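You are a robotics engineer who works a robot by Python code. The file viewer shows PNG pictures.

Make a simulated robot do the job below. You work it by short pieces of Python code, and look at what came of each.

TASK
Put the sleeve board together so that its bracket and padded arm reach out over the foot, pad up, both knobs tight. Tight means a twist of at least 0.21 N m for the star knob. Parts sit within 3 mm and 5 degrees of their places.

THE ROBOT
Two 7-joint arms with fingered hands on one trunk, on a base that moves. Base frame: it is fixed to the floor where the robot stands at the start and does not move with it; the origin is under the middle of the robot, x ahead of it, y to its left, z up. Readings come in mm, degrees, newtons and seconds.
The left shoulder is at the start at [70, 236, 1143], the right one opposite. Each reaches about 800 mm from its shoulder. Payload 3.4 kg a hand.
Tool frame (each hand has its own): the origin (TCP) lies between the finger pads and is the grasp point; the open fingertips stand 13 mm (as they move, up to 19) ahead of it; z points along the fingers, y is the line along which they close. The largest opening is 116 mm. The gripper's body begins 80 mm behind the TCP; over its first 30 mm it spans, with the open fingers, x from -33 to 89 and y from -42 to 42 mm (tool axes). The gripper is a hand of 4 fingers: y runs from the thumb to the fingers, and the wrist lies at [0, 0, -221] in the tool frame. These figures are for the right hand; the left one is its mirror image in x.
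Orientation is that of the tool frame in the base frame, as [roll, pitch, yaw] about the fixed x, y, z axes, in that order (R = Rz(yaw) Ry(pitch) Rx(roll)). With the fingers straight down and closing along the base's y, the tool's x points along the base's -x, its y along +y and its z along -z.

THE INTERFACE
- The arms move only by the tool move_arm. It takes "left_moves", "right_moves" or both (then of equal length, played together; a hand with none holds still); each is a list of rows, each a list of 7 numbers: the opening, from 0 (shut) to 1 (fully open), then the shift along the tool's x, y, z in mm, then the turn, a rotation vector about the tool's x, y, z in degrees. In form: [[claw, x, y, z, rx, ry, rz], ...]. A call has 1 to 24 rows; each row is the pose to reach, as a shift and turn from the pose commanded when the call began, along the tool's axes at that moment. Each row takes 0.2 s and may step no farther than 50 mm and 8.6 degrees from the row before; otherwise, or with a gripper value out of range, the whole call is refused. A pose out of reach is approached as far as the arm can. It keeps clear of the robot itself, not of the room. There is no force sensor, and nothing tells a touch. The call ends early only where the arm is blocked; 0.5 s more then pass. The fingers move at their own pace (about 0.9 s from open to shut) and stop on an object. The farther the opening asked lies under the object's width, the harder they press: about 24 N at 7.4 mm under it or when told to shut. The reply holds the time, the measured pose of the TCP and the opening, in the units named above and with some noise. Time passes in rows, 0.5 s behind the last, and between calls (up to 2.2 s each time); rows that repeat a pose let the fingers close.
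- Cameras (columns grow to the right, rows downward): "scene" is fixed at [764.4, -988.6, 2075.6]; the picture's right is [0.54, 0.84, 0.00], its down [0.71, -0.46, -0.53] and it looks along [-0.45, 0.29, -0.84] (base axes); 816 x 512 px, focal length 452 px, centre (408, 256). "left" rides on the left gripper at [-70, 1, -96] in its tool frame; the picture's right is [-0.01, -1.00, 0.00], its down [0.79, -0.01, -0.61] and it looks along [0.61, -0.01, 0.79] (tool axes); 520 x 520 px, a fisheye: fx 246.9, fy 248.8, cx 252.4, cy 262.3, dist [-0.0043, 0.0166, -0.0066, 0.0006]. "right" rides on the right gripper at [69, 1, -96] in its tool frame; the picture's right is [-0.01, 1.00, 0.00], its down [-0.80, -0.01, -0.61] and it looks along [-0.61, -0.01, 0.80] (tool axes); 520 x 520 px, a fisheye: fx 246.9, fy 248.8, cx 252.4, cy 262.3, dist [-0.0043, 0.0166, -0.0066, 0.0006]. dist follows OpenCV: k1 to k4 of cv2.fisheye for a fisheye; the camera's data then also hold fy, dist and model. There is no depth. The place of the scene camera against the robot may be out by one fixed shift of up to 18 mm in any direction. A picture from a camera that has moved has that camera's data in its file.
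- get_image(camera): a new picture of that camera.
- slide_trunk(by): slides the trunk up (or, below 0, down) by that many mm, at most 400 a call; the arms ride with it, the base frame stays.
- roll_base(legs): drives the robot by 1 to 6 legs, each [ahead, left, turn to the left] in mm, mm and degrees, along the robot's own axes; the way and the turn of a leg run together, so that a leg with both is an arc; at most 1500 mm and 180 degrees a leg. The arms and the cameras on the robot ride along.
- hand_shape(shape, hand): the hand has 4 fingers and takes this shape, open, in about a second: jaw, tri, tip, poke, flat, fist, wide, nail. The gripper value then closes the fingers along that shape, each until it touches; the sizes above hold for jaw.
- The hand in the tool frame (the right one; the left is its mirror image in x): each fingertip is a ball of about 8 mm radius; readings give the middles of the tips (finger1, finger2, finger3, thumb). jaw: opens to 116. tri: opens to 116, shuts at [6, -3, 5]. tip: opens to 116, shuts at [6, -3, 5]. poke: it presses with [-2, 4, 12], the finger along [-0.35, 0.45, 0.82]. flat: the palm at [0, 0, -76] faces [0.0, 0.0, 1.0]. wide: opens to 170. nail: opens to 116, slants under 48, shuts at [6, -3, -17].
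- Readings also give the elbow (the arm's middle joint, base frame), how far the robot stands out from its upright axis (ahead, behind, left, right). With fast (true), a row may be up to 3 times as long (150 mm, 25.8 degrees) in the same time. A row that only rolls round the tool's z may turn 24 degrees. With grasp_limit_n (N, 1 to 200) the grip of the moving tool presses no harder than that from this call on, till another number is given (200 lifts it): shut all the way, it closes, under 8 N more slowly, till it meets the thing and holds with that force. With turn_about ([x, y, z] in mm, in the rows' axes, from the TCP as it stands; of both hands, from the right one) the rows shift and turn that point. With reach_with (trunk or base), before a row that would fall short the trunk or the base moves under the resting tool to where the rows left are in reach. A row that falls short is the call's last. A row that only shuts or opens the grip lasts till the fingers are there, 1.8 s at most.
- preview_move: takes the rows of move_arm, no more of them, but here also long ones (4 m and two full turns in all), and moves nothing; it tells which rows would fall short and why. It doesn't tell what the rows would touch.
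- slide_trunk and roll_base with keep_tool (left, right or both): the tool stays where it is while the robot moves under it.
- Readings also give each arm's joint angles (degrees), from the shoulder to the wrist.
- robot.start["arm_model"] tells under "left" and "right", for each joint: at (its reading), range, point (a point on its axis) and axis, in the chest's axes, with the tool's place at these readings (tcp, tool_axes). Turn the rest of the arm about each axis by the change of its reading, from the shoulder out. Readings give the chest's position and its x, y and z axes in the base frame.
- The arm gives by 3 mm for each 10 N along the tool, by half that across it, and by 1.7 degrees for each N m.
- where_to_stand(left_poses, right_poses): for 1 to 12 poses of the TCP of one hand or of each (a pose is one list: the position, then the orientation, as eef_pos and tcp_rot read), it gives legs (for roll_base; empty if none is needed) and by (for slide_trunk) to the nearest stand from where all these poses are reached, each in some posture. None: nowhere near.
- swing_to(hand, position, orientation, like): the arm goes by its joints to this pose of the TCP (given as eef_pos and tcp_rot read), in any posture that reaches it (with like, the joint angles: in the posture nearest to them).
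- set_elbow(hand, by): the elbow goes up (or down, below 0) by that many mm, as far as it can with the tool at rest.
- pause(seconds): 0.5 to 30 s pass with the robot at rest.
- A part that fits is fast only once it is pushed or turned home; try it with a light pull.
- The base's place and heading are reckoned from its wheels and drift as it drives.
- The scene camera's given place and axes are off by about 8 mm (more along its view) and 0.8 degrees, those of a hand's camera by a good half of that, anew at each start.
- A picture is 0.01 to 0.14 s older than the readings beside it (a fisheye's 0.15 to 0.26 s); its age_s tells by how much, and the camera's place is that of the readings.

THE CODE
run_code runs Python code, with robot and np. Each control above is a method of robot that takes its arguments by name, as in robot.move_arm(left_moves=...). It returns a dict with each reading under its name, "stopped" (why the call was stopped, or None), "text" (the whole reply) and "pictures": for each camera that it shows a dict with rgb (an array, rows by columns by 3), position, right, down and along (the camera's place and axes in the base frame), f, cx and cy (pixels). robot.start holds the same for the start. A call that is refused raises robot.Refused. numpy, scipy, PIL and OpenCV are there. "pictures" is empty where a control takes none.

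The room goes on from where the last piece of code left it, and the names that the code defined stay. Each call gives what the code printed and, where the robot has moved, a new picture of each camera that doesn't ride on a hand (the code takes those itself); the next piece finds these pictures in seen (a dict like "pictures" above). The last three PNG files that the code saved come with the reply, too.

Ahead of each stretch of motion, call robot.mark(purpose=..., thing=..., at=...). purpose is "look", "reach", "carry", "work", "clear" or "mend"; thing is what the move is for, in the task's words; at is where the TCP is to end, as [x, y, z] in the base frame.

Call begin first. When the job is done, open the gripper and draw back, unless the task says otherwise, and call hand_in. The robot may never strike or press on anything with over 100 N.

Request:
begin()

```text
The code runs in /workdir/runs/start0.
time: 0.0
left_eef_pos: [457.1, -56.4, 1089.2]
left_tcp_rot: [179.9, -0.1, -180.0]
left_opening: 115.8
left_shape: jaw
left_fingertips: [[-19.5, 66.2, 4.8], [19.8, 65.8, 5.0], [18.8, -66.2, 5.3], [-19.2, -65.7, 5.4]]
left_joint angles: [105.4, 0.6, -78.5, 68.4, -79.5, 106.1, -19.1]
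left_elbow: [330.6, 211.1, 1221.6]
right_eef_pos: [387.4, -407.8, 1058.3]
right_tcp_rot: [179.9, 0.0, -179.9]
right_opening: 115.9
right_shape: jaw
right_fingertips: [[18.7, 66.1, 5.2], [-19.3, 65.7, 4.6], [-19.2, -66.2, 4.3], [18.5, -66.1, 4.9]]
right_joint angles: [0.2, 106.3, 14.9, 109.0, 110.4, -98.3, -67.4]
right_elbow: [95.9, -496.3, 1227.7]
trunk travel left (down, up): [-650.0, 290.0]
robot x, y, heading: [1.1, -0.9, -0.2]
stands out: [552.0, 263.0, 291.0, 568.0]
chest position: [2.8, -2.2, 1143.5]
chest axes: [[1.0, 0.0, -0.0025], [0.0, 1.0, 0.0017], [0.0025, -0.0017, 1.0]]
at 0 s; pictures: scene
```

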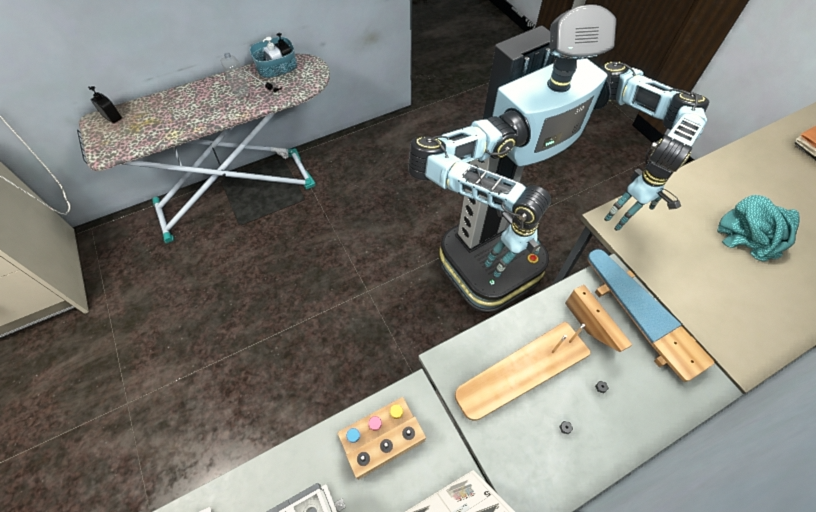

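```python
from PIL import Image
import cv2, json
print(robot.start.keys())
print(robot.start['arm_model'])
def save(p,name,crop=None,scale=1):
    im=Image.fromarray(p['rgb'])
    if crop: im=im.crop(crop)
    if scale!=1: im=im.resize((int(im.width*scale),int(im.height*scale)),Image.LANCZOS)
    im.save(name)
S0=robot.get_image(camera='scene')
print(S0.keys())
S0=S0['pictures']['scene']
print({k:v for k,v in S0.items() if k!='rgb'})
L0=robot.get_image(camera='left')['pictures']['left']
R0=robot.get_image(camera='right')['pictures']['right']
print({k:v for k,v in L0.items() if k!='rgb'})
print({k:v for k,v in R0.items() if k!='rgb'})
save(S0,'s.png',(430,220,760,480),4)
save(L0,'l.png',None,2);save(R0,'r.png',None,2)
```

```text
dict_keys(['stopped', 'text', 'time', 'left_eef_pos', 'left_tcp_rot', 'left_opening', 'left_shape', 'left_fingertips', 'left_joint angles', 'left_elbow', 'right_eef_pos', 'right_tcp_rot', 'right_opening', 'right_shape', 'right_fingertips', 'right_joint angles', 'right_elbow', 'trunk travel left (down, up)', 'robot x, y, heading', 'stands out', 'chest position', 'chest axes', 'pictures', 'arm_model'])
{'left': {'at': [105.44, 0.56, -78.5, 68.43, -79.53, 106.13, -19.08], 'range': [[-66.0, 170.0], [-23.0, 147.0], [-147.0, 147.0], [2.0, 144.0], [-164.0, 164.0], [-115.0, 115.0], [-172.0, 172.0]], 'point': [[67.2, 171.2, 0.0], [67.2, 238.1, -0.2], [146.2, 238.9, 21.9], [329.4, 212.8, 78.9], [385.9, 135.3, 111.3], [450.5, -51.9, 169.4], [450.7, -52.0, 114.4]], 'axis': [[0.0, -1.0, 0.0017], [-0.2686, 0.0017, 0.9633], [-0.9632, -0.0103, -0.2685], [0.2651, -0.201, -0.943], [-0.3129, 0.9072, -0.2813], [0.945, 0.327, 0.0033], [-0.0043, 0.0024, 1.0]], 'slides': [False, False, False, False, False, False, False], 'tcp': [451.4, -52.4, -52.0], 'tool_axes': [[-1.0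, -0.0001, -0.0043], [-0.0001, 1.0, -0.0024], [0.0043, -0.0024, -1.0]]}, 'right': {'at': [0.18, 106.3, 14.89, 108.99, 110.43, -98.25, -67.38], 'range': [[-66.0, 170.0], [-23.0, 147.0], [-147.0, 147.0], [2.0, 144.0], [-164.0, 164.0], [-115.0, 115.0], [-172.0, 172.0]], 'point': [[67.2, -167.2, 0.5], [67.2, -234.1, 0.7], [67.1, -312.8, 23.8], [94.4, -494.4, 85.1], [192.1, -482.7, 109.3], [380.5, -404.1, 139.5], [380.7, -404.3, 84.5]], 'axis': [[0.0, -1.0, 0.0017], [-1.0, 0.0, -0.0056], [-0.0016, -0.9593, 0.2823], [-0.2622, 0.2729, 0.9256], [0.913, 0.3808, 0.1463], [0.3844, -0.9231, 0.0039], [0.0042, -0.0025, -1.0]], 'slides': [False, False, False, False, False, False, False], 'tcp': [381.4, -404.7, -81.9], 'tool_axes': [[-1.0, 0.0001, -0.0042], [0.0001, 1.0, -0.0025], [0.0042, -0.0025, -1.0]]}}
dict_keys(['stopped', 'text', 'taken', 'pictures'])
{'position': array([ 764.4, -988.6, 2075.6]), 'right': array([0.5443, 0.8389, 0.    ]), 'down': array([ 0.7089, -0.4599, -0.5347]), 'along': array([-0.4486,  0.291 , -0.845 ]), 'f': 452.3, 'cx': 408.0, 'cy': 256.0, 'age_s': 0.03}
{'position': array([ 525.5,  -56.5, 1185.9]), 'right': array([ 8.4e-03, -1.0e+00, -8.0e-04]), 'down': array([-0.7938, -0.0071,  0.6082]), 'along': array([-0.6081, -0.0045, -0.7938]), 'f': 246.9, 'cx': 252.4, 'cy': 262.3, 'fy': 248.8, 'dist': array([-0.0043,  0.0166, -0.0066,  0.0006]), 'model': 'fisheye', 'age_s': 0.228}
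{'position': array([ 317.2, -408.9, 1154.6]), 'right': array([0.0086, 1.    , 0.0027]), 'down': array([ 0.7947, -0.0085,  0.607 ]), 'along': array([ 0.6069, -0.0031, -0.7947]), 'f': 246.9, 'cx': 252.4, 'cy': 262.3, 'fy': 248.8, 'dist': array([-0.0043,  0.0166, -0.0066,  0.0006]), 'model': 'fisheye', 'age_s': 0.232}
at 0 s; pictures: s.png, l.png, r.png
```

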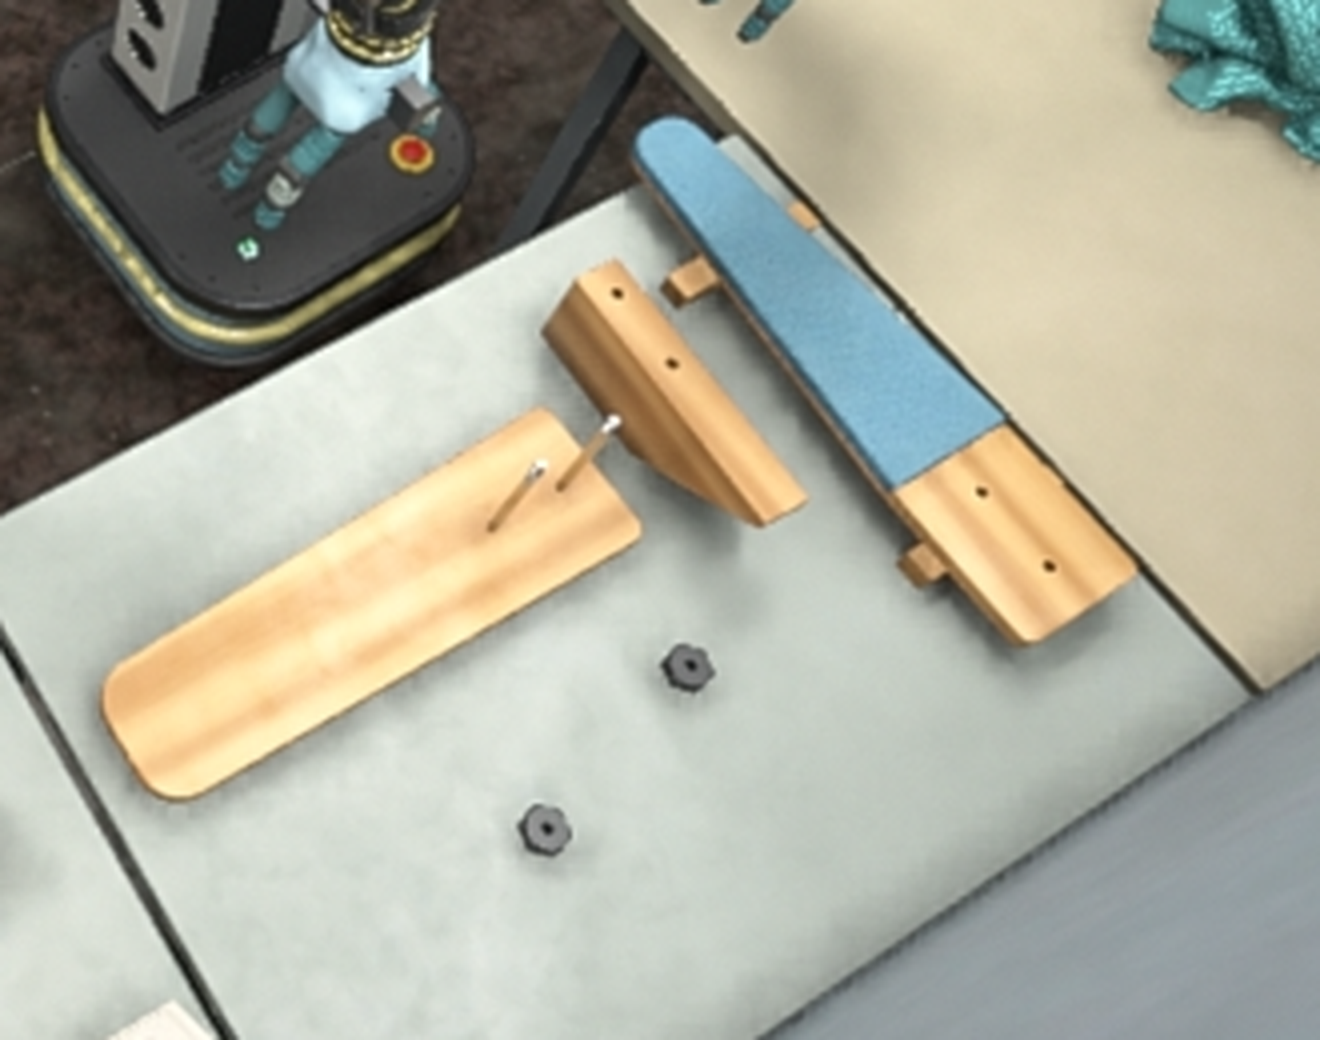

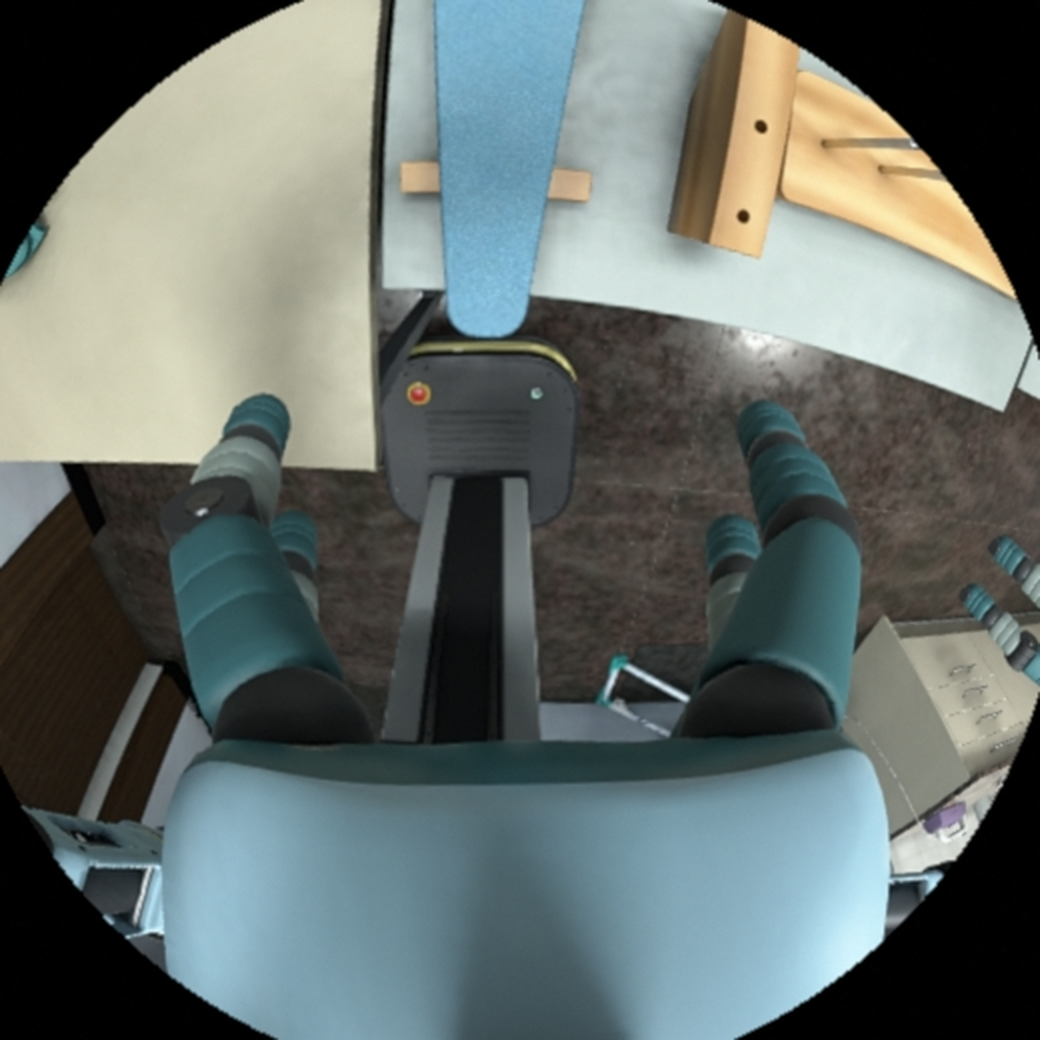

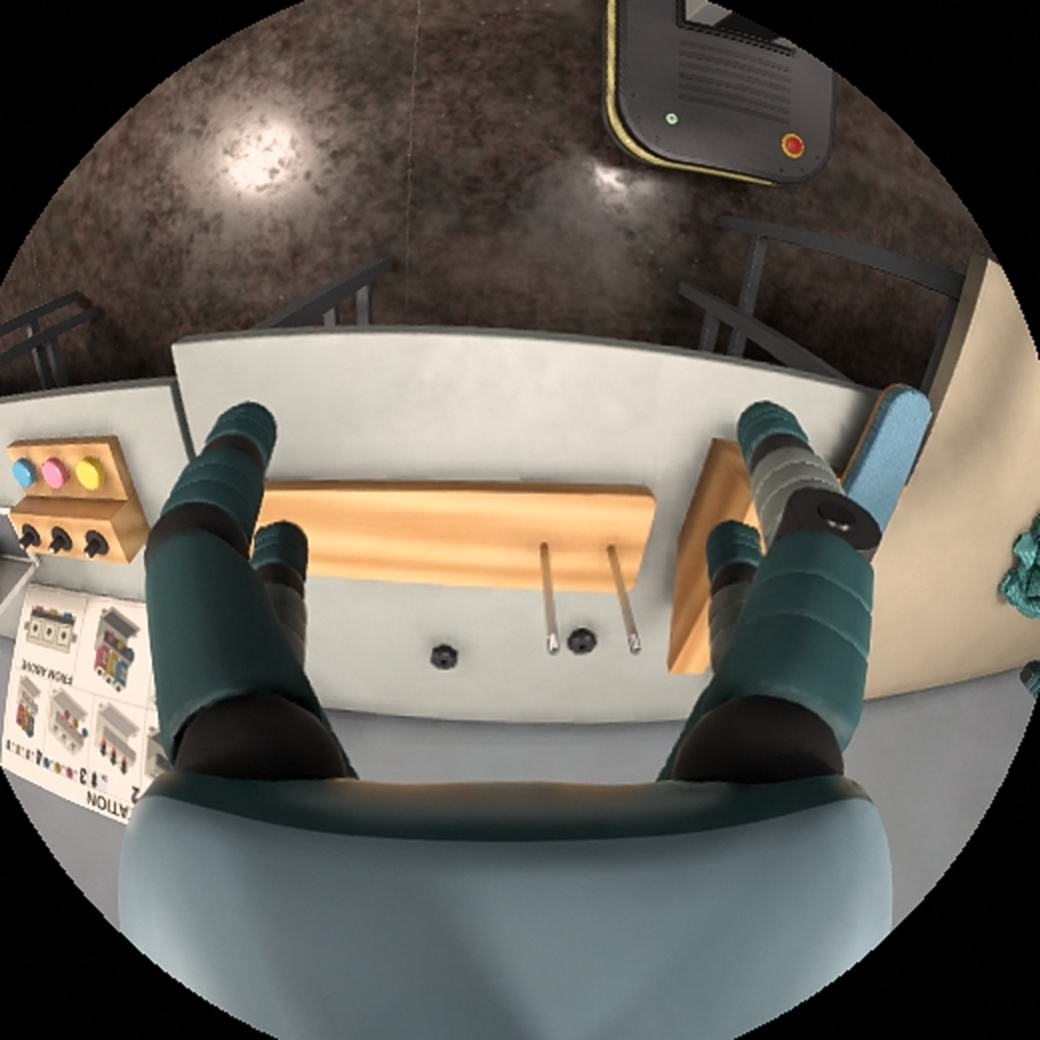

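```python
from scipy.spatial.transform import Rotation as Rot
from scipy.optimize import least_squares
from PIL import ImageDraw
def ray(p,u,v):
    if p.get('model')=='fisheye':
        x=(u-p['cx'])/p['f']; y=(v-p['cy'])/p['fy']
        td=np.hypot(x,y); k=p['dist']; t=td
        for _ in range(20):
            t=t-(t*(1+k[0]*t**2+k[1]*t**4+k[2]*t**6+k[3]*t**8)-td)/(1+3*k[0]*t**2+5*k[1]*t**4+7*k[2]*t**6+9*k[3]*t**8)
        s=np.sin(t)/td if td>1e-9 else 1
        d=np.array([x*s,y*s,np.cos(t)])
    else:
        d=np.array([(u-p['cx'])/p['f'],(v-p['cy'])/p['f'],1.])
    d=d[0]*np.array(p['right'])+d[1]*np.array(p['down'])+d[2]*np.array(p['along'])
    return np.array(p['position'],float),d/np.linalg.norm(d)
def proj(p,X):
    X=np.atleast_2d(np.array(X,float))-p['position']
    x=X@p['right'];y=X@p['down'];z=X@p['along']
    if p.get('model')=='fisheye':
        r=np.hypot(x,y);t=np.arctan2(r,z);k=p['dist']
        td=t*(1+k[0]*t**2+k[1]*t**4+k[2]*t**6+k[3]*t**8)
        o=np.c_[p['cx']+p['f']*td*x/r,p['cy']+p['fy']*td*y/r]
    else: o=np.c_[p['cx']+p['f']*x/z,p['cy']+p['f']*y/z]
    return o if len(o)>1 else o[0]
def onz(p,u,v,z):
    o,d=ray(p,u,v); return o+d*(z-o[2])/d[2]
def tri(*obs):
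    A=np.zeros((3,3));b=np.zeros(3);rs=[ray(*o) for o in obs]
    for o,d in rs:
        M=np.eye(3)-np.outer(d,d);A+=M;b+=M@o
    X=np.linalg.solve(A,b)
    return X.round(1),[round(float(np.linalg.norm(np.cross(X-o,d))),1) for o,d in rs]
def zoom(p,name,box,scale,pts=None,step=10,gamma=1,lines=None):
    # pixel centres at integer coords; ticks on the border
    x0,y0,x1,y1=box
    a=p['rgb']
    if gamma!=1: a=(255*(a/255.)**gamma).astype(np.uint8)
    im=Image.fromarray(a).crop(box).resize(((x1-x0)*scale,(y1-y0)*scale),Image.BICUBIC)
    d=ImageDraw.Draw(im)
    f=lambda u,v:((u-x0+.5)*scale,(v-y0+.5)*scale)
    for u in range((x0//step+1)*step,x1,step):
        X,_=f(u,0); d.line([X,0,X,8],fill='red'); d.text((X-8,9),str(u),fill='red')
    for v in range((y0//step+1)*step,y1,step):
        _,Y=f(0,v); d.line([0,Y,8,Y],fill='red'); d.text((10,Y-5),str(v),fill='red')
    if pts is not None:
        for q in np.atleast_2d(pts):
            X,Y=f(*q); d.line([X-4,Y,X+4,Y],fill='lime'); d.line([X,Y-4,X,Y+4],fill='lime')
    if lines is not None:
        for ln in lines:
            d.line([f(*q) for q in ln],fill='lime')
    im.save(name)
zoom(S0,'s.png',(540,270,650,370),10)
zoom(L0,'l.png',(320,0,500,150),6)
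zoom(R0,'r.png',(200,200,380,350),6)
```

```text
at 0 s; pictures: s.png, l.png, r.png
```

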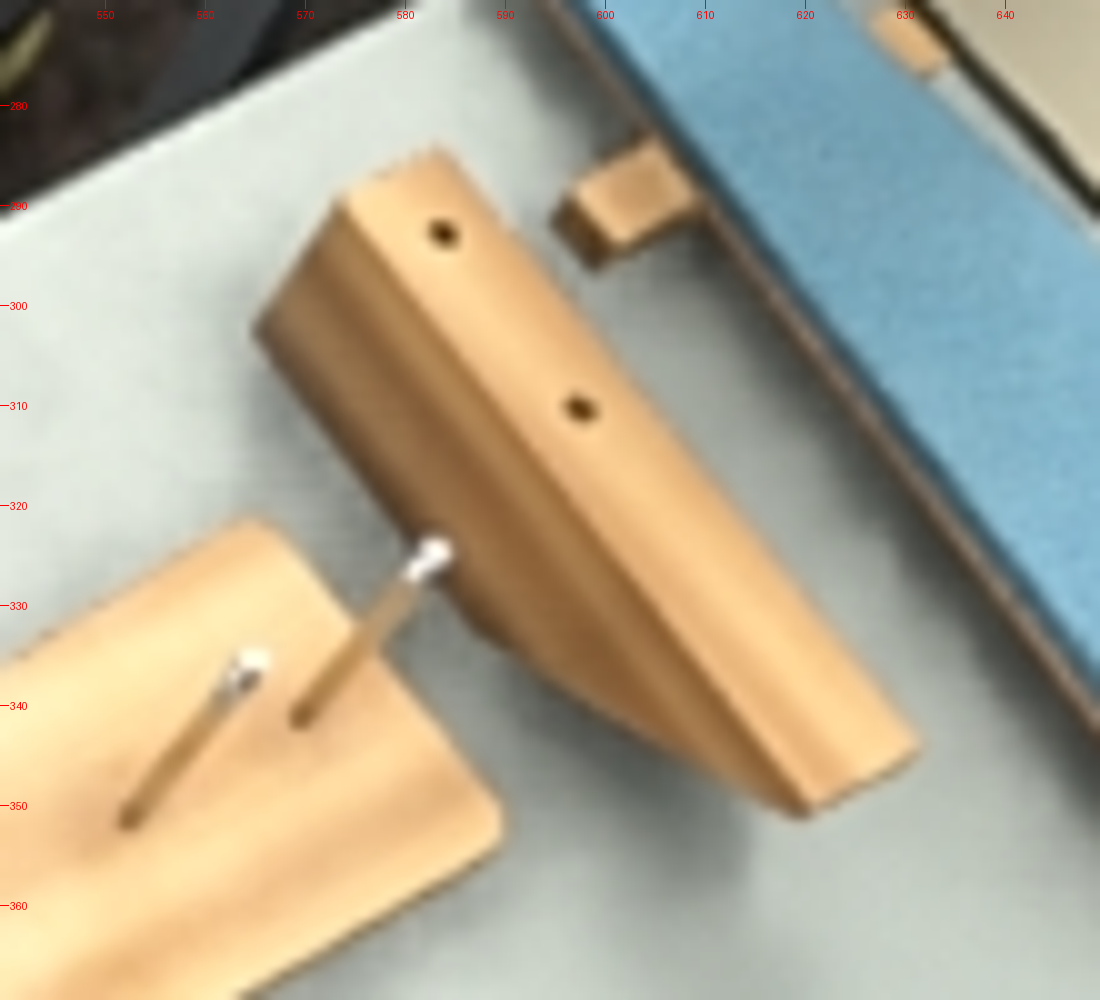

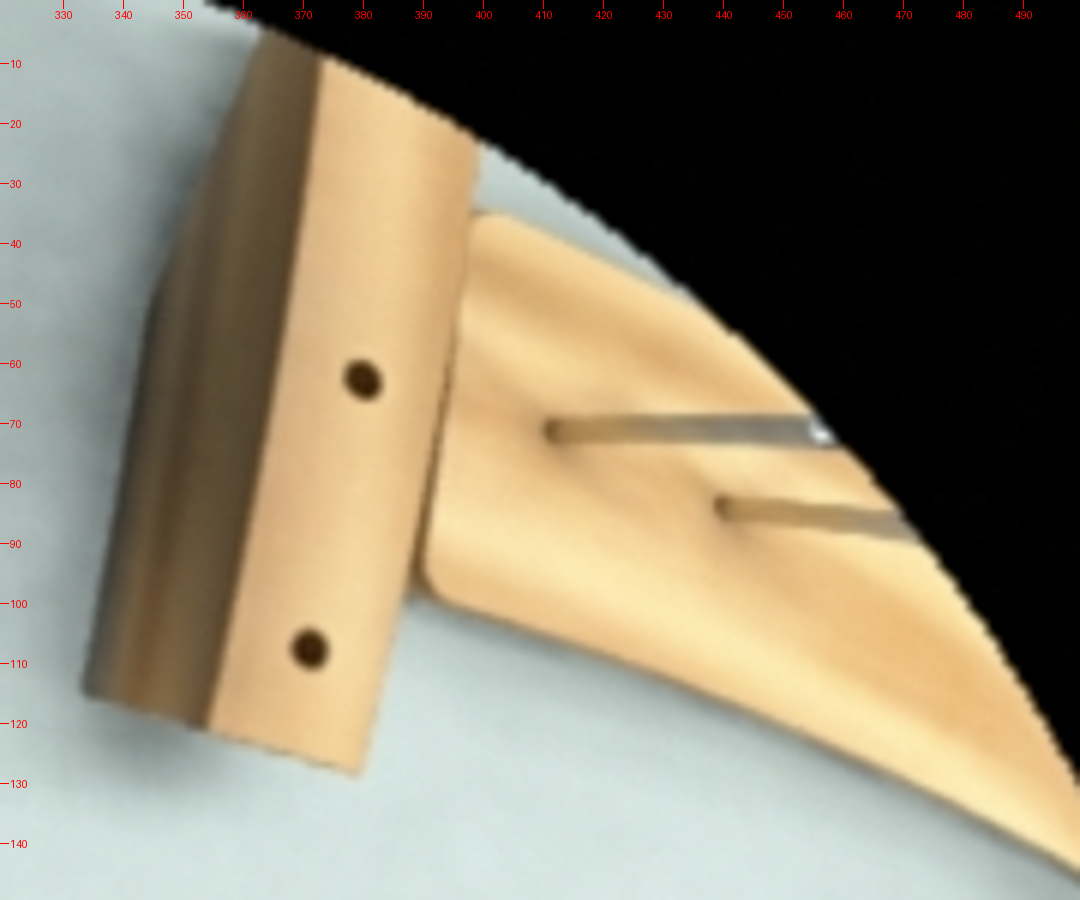

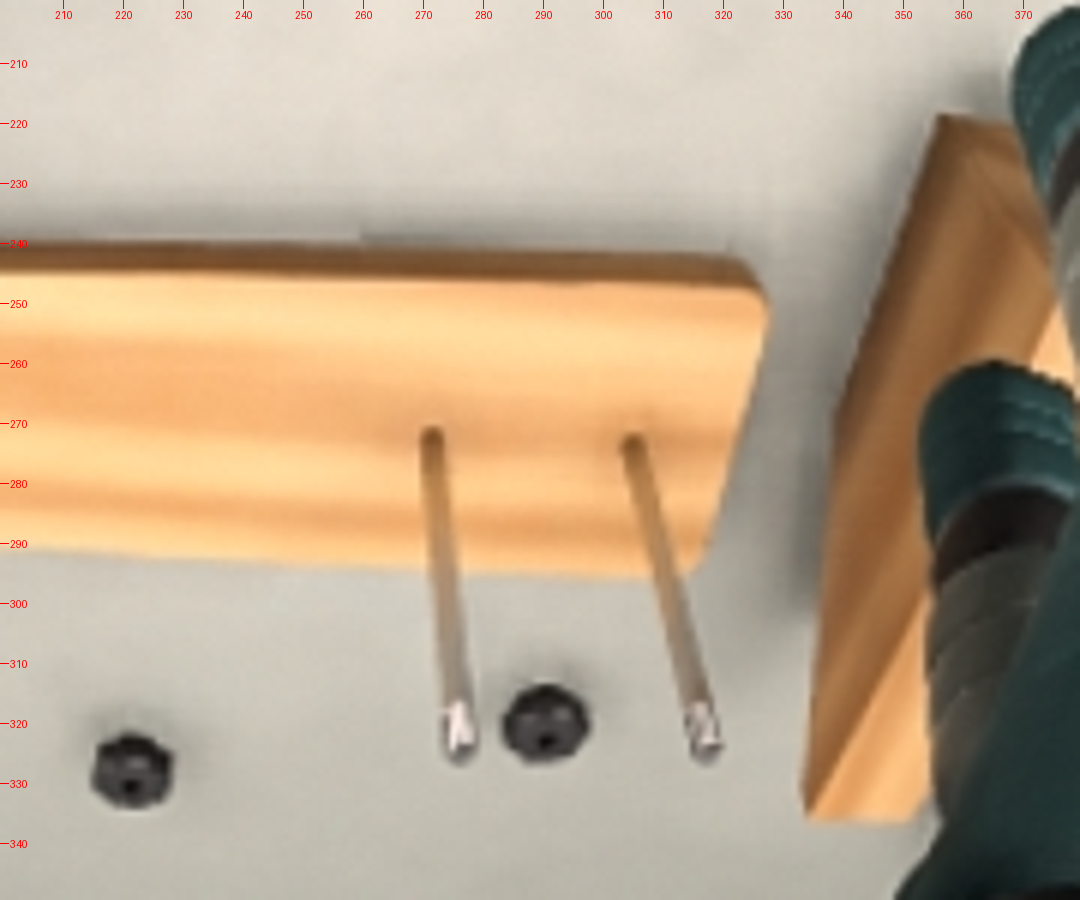

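```python
print('studA base',tri((S0,569.6,341.2),(L0,412,71),(R0,305,273.5)),tri((L0,412,71),(R0,305,273.5)))
print('studB base',tri((S0,552.4,351.5),(L0,440,83.8),(R0,271.5,272.5)),tri((L0,440,83.8),(R0,271.5,272.5)))
print('studA top',tri((S0,583.2,324.6),(R0,317,324)))
print('studB top',tri((S0,564.9,335.5),(R0,276,325)))
print('hole1',tri((S0,583.9,292.8),(L0,371,107.6)))
print('hole2',tri((S0,597.5,310.3),(L0,379.8,62.7)))
print('br corner top near right',tri((S0,573.3,289.2),(L0,379.5,129)))
print('br corner top near left',tri((S0,583.3,284),(L0,354.2,121)))
print('br corner bot near right',tri((S0,564.8,302.3),(R0,356,218.3)))
print('br corner top far right',tri((S0,620,351.3),(R0,334,336.3)))
print('knob1',tri((S0,602,386),(R0,290.5,322)))
print('knob2',tri((S0,566.3,427),(R0,221.4,330)))
zoom(S0,'s.png',(575,240,725,390),7)
zoom(S0,'s2.png',(545,370,625,445),12,gamma=.6)
zoom(L0,'l.png',(180,0,320,190),6)
```

```text
studA base (array([ 608.2, -310.2,  805.2]), [5.9, 5.1, 3.1]) (array([ 613.7, -310.1,  800.7]), [1.3, 1.3])
studB base (array([ 604.7, -373.8,  803.9]), [6.8, 5.6, 3.6]) (array([ 610.6, -374. ,  799.5]), [1.7, 1.7])
studA top (array([ 603.5, -314.3,  931.4]), [0.5, 0.5])
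studB top (array([ 600. , -377.4,  932.3]), [0.9, 0.9])
hole1 (array([ 526.9, -205.3,  876.3]), [4.4, 4.4])
hole2 (array([ 589.4, -212.1,  875.6]), [4.1, 4.1])
br corner top near right (array([ 500.6, -222.6,  874.6]), [4.6, 4.6])
br corner top near left (array([ 504.6, -184.8,  875.2]), [5.1, 5.1])
br corner bot near right (array([ 498.3, -230.6,  797.5]), [1.4, 1.4])
br corner top far right (array([ 709.3, -252.8,  880.6]), [2.5, 2.5])
knob1 (array([ 750.3, -327.7,  806.6]), [1.7, 1.7])
knob2 (array([ 777.8, -487. ,  805.3]), [3.4, 3.4])
at 0 s; pictures: s.png, s2.png, l.png
```

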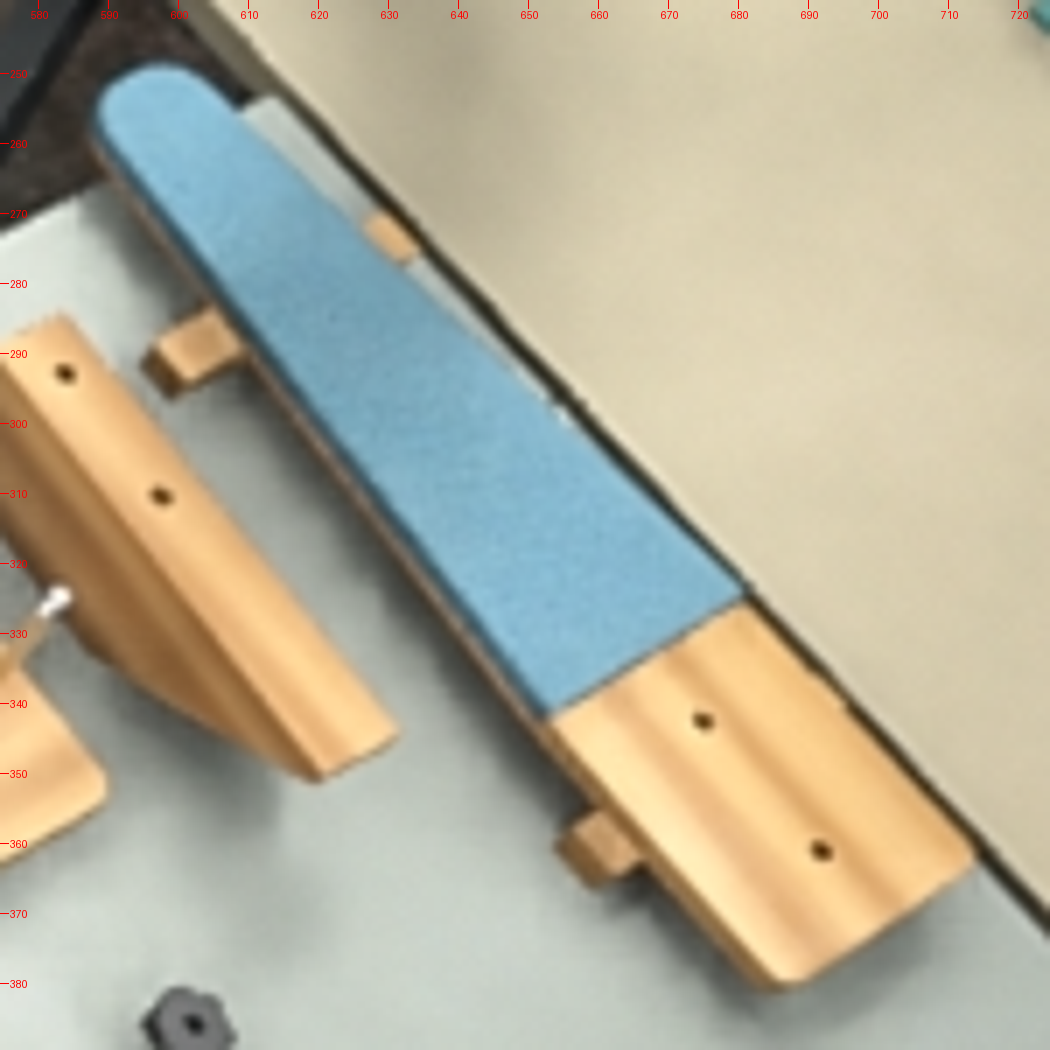

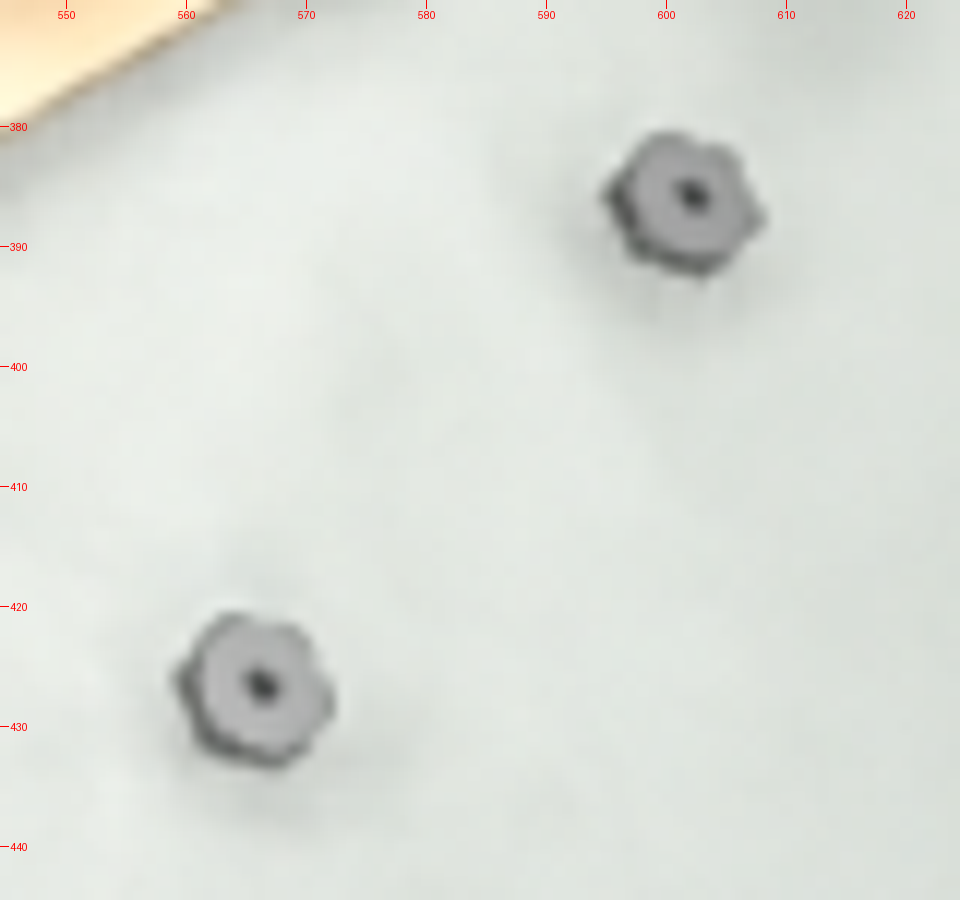

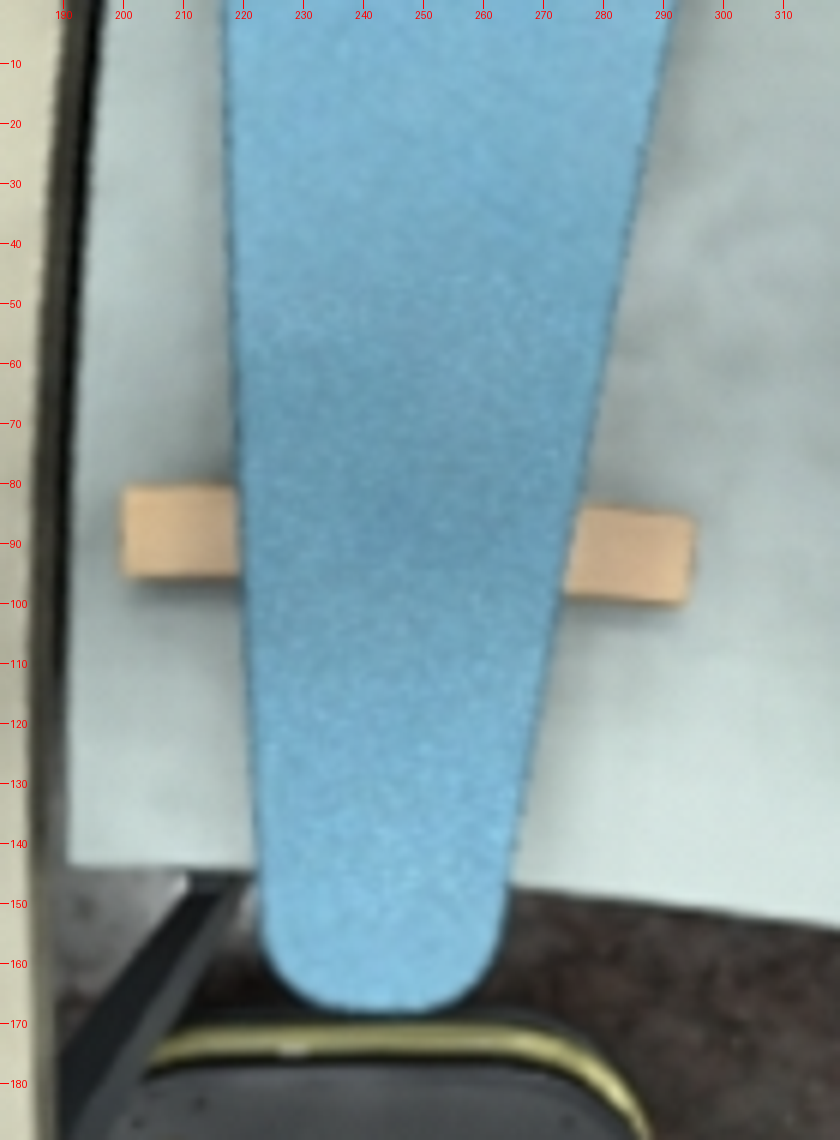

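```python
zoom(S0,'s.png',(405,330,535,430),8)
zoom(R0,'r.png',(60,150,200,300),7)
zoom(L0,'l.png',(430,130,520,360),5)
```

```text
at 0 s; pictures: s.png, r.png, l.png
```

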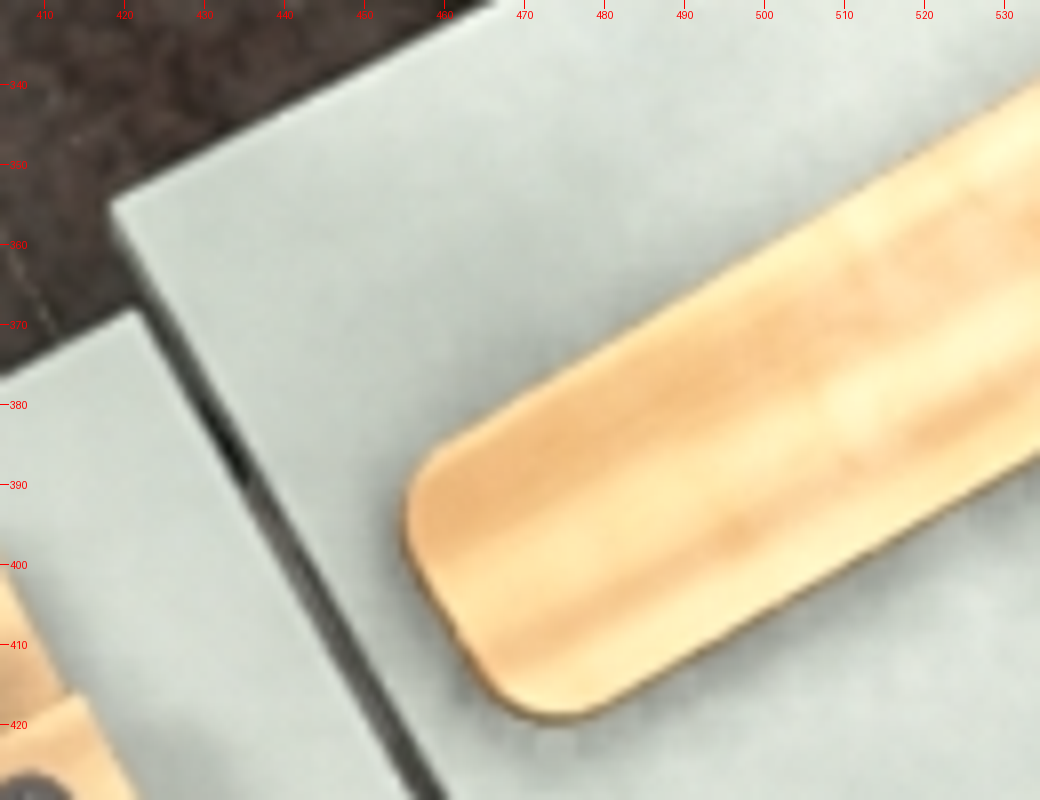

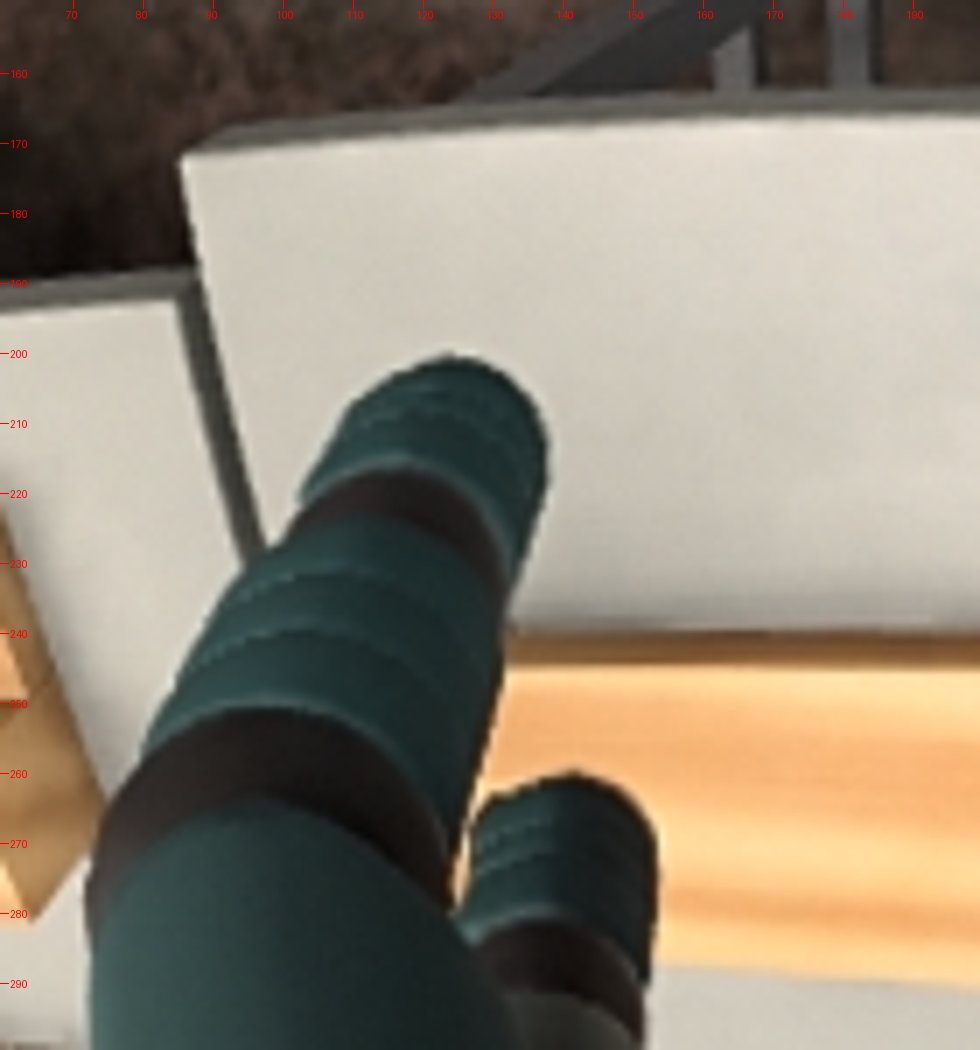

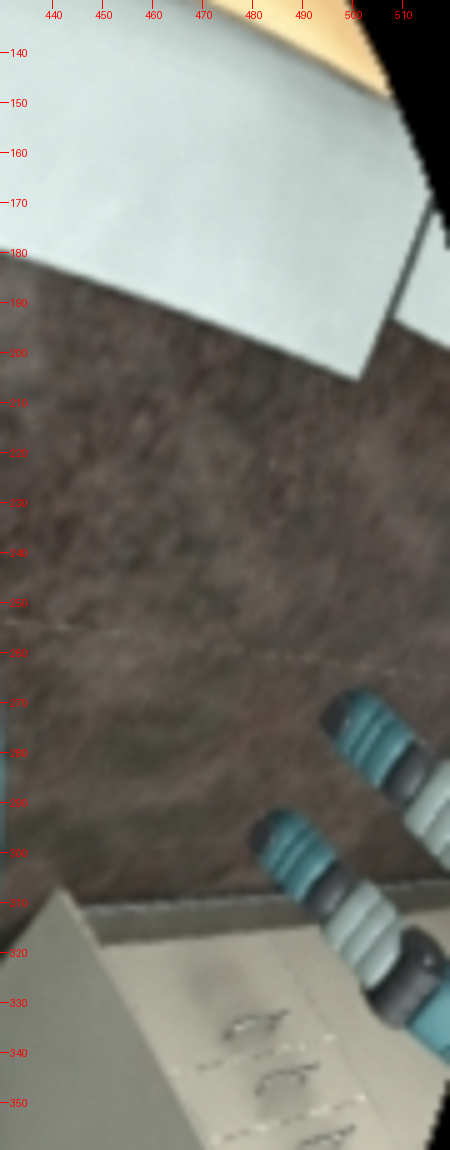

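```python
zoom(S0,'s.png',(565,180,685,280),8)
zoom(R0,'r.png',(400,110,520,290),6)
zoom(L0,'l.png',(150,110,300,260),6)
```

```text
at 0 s; pictures: s.png, r.png, l.png
```

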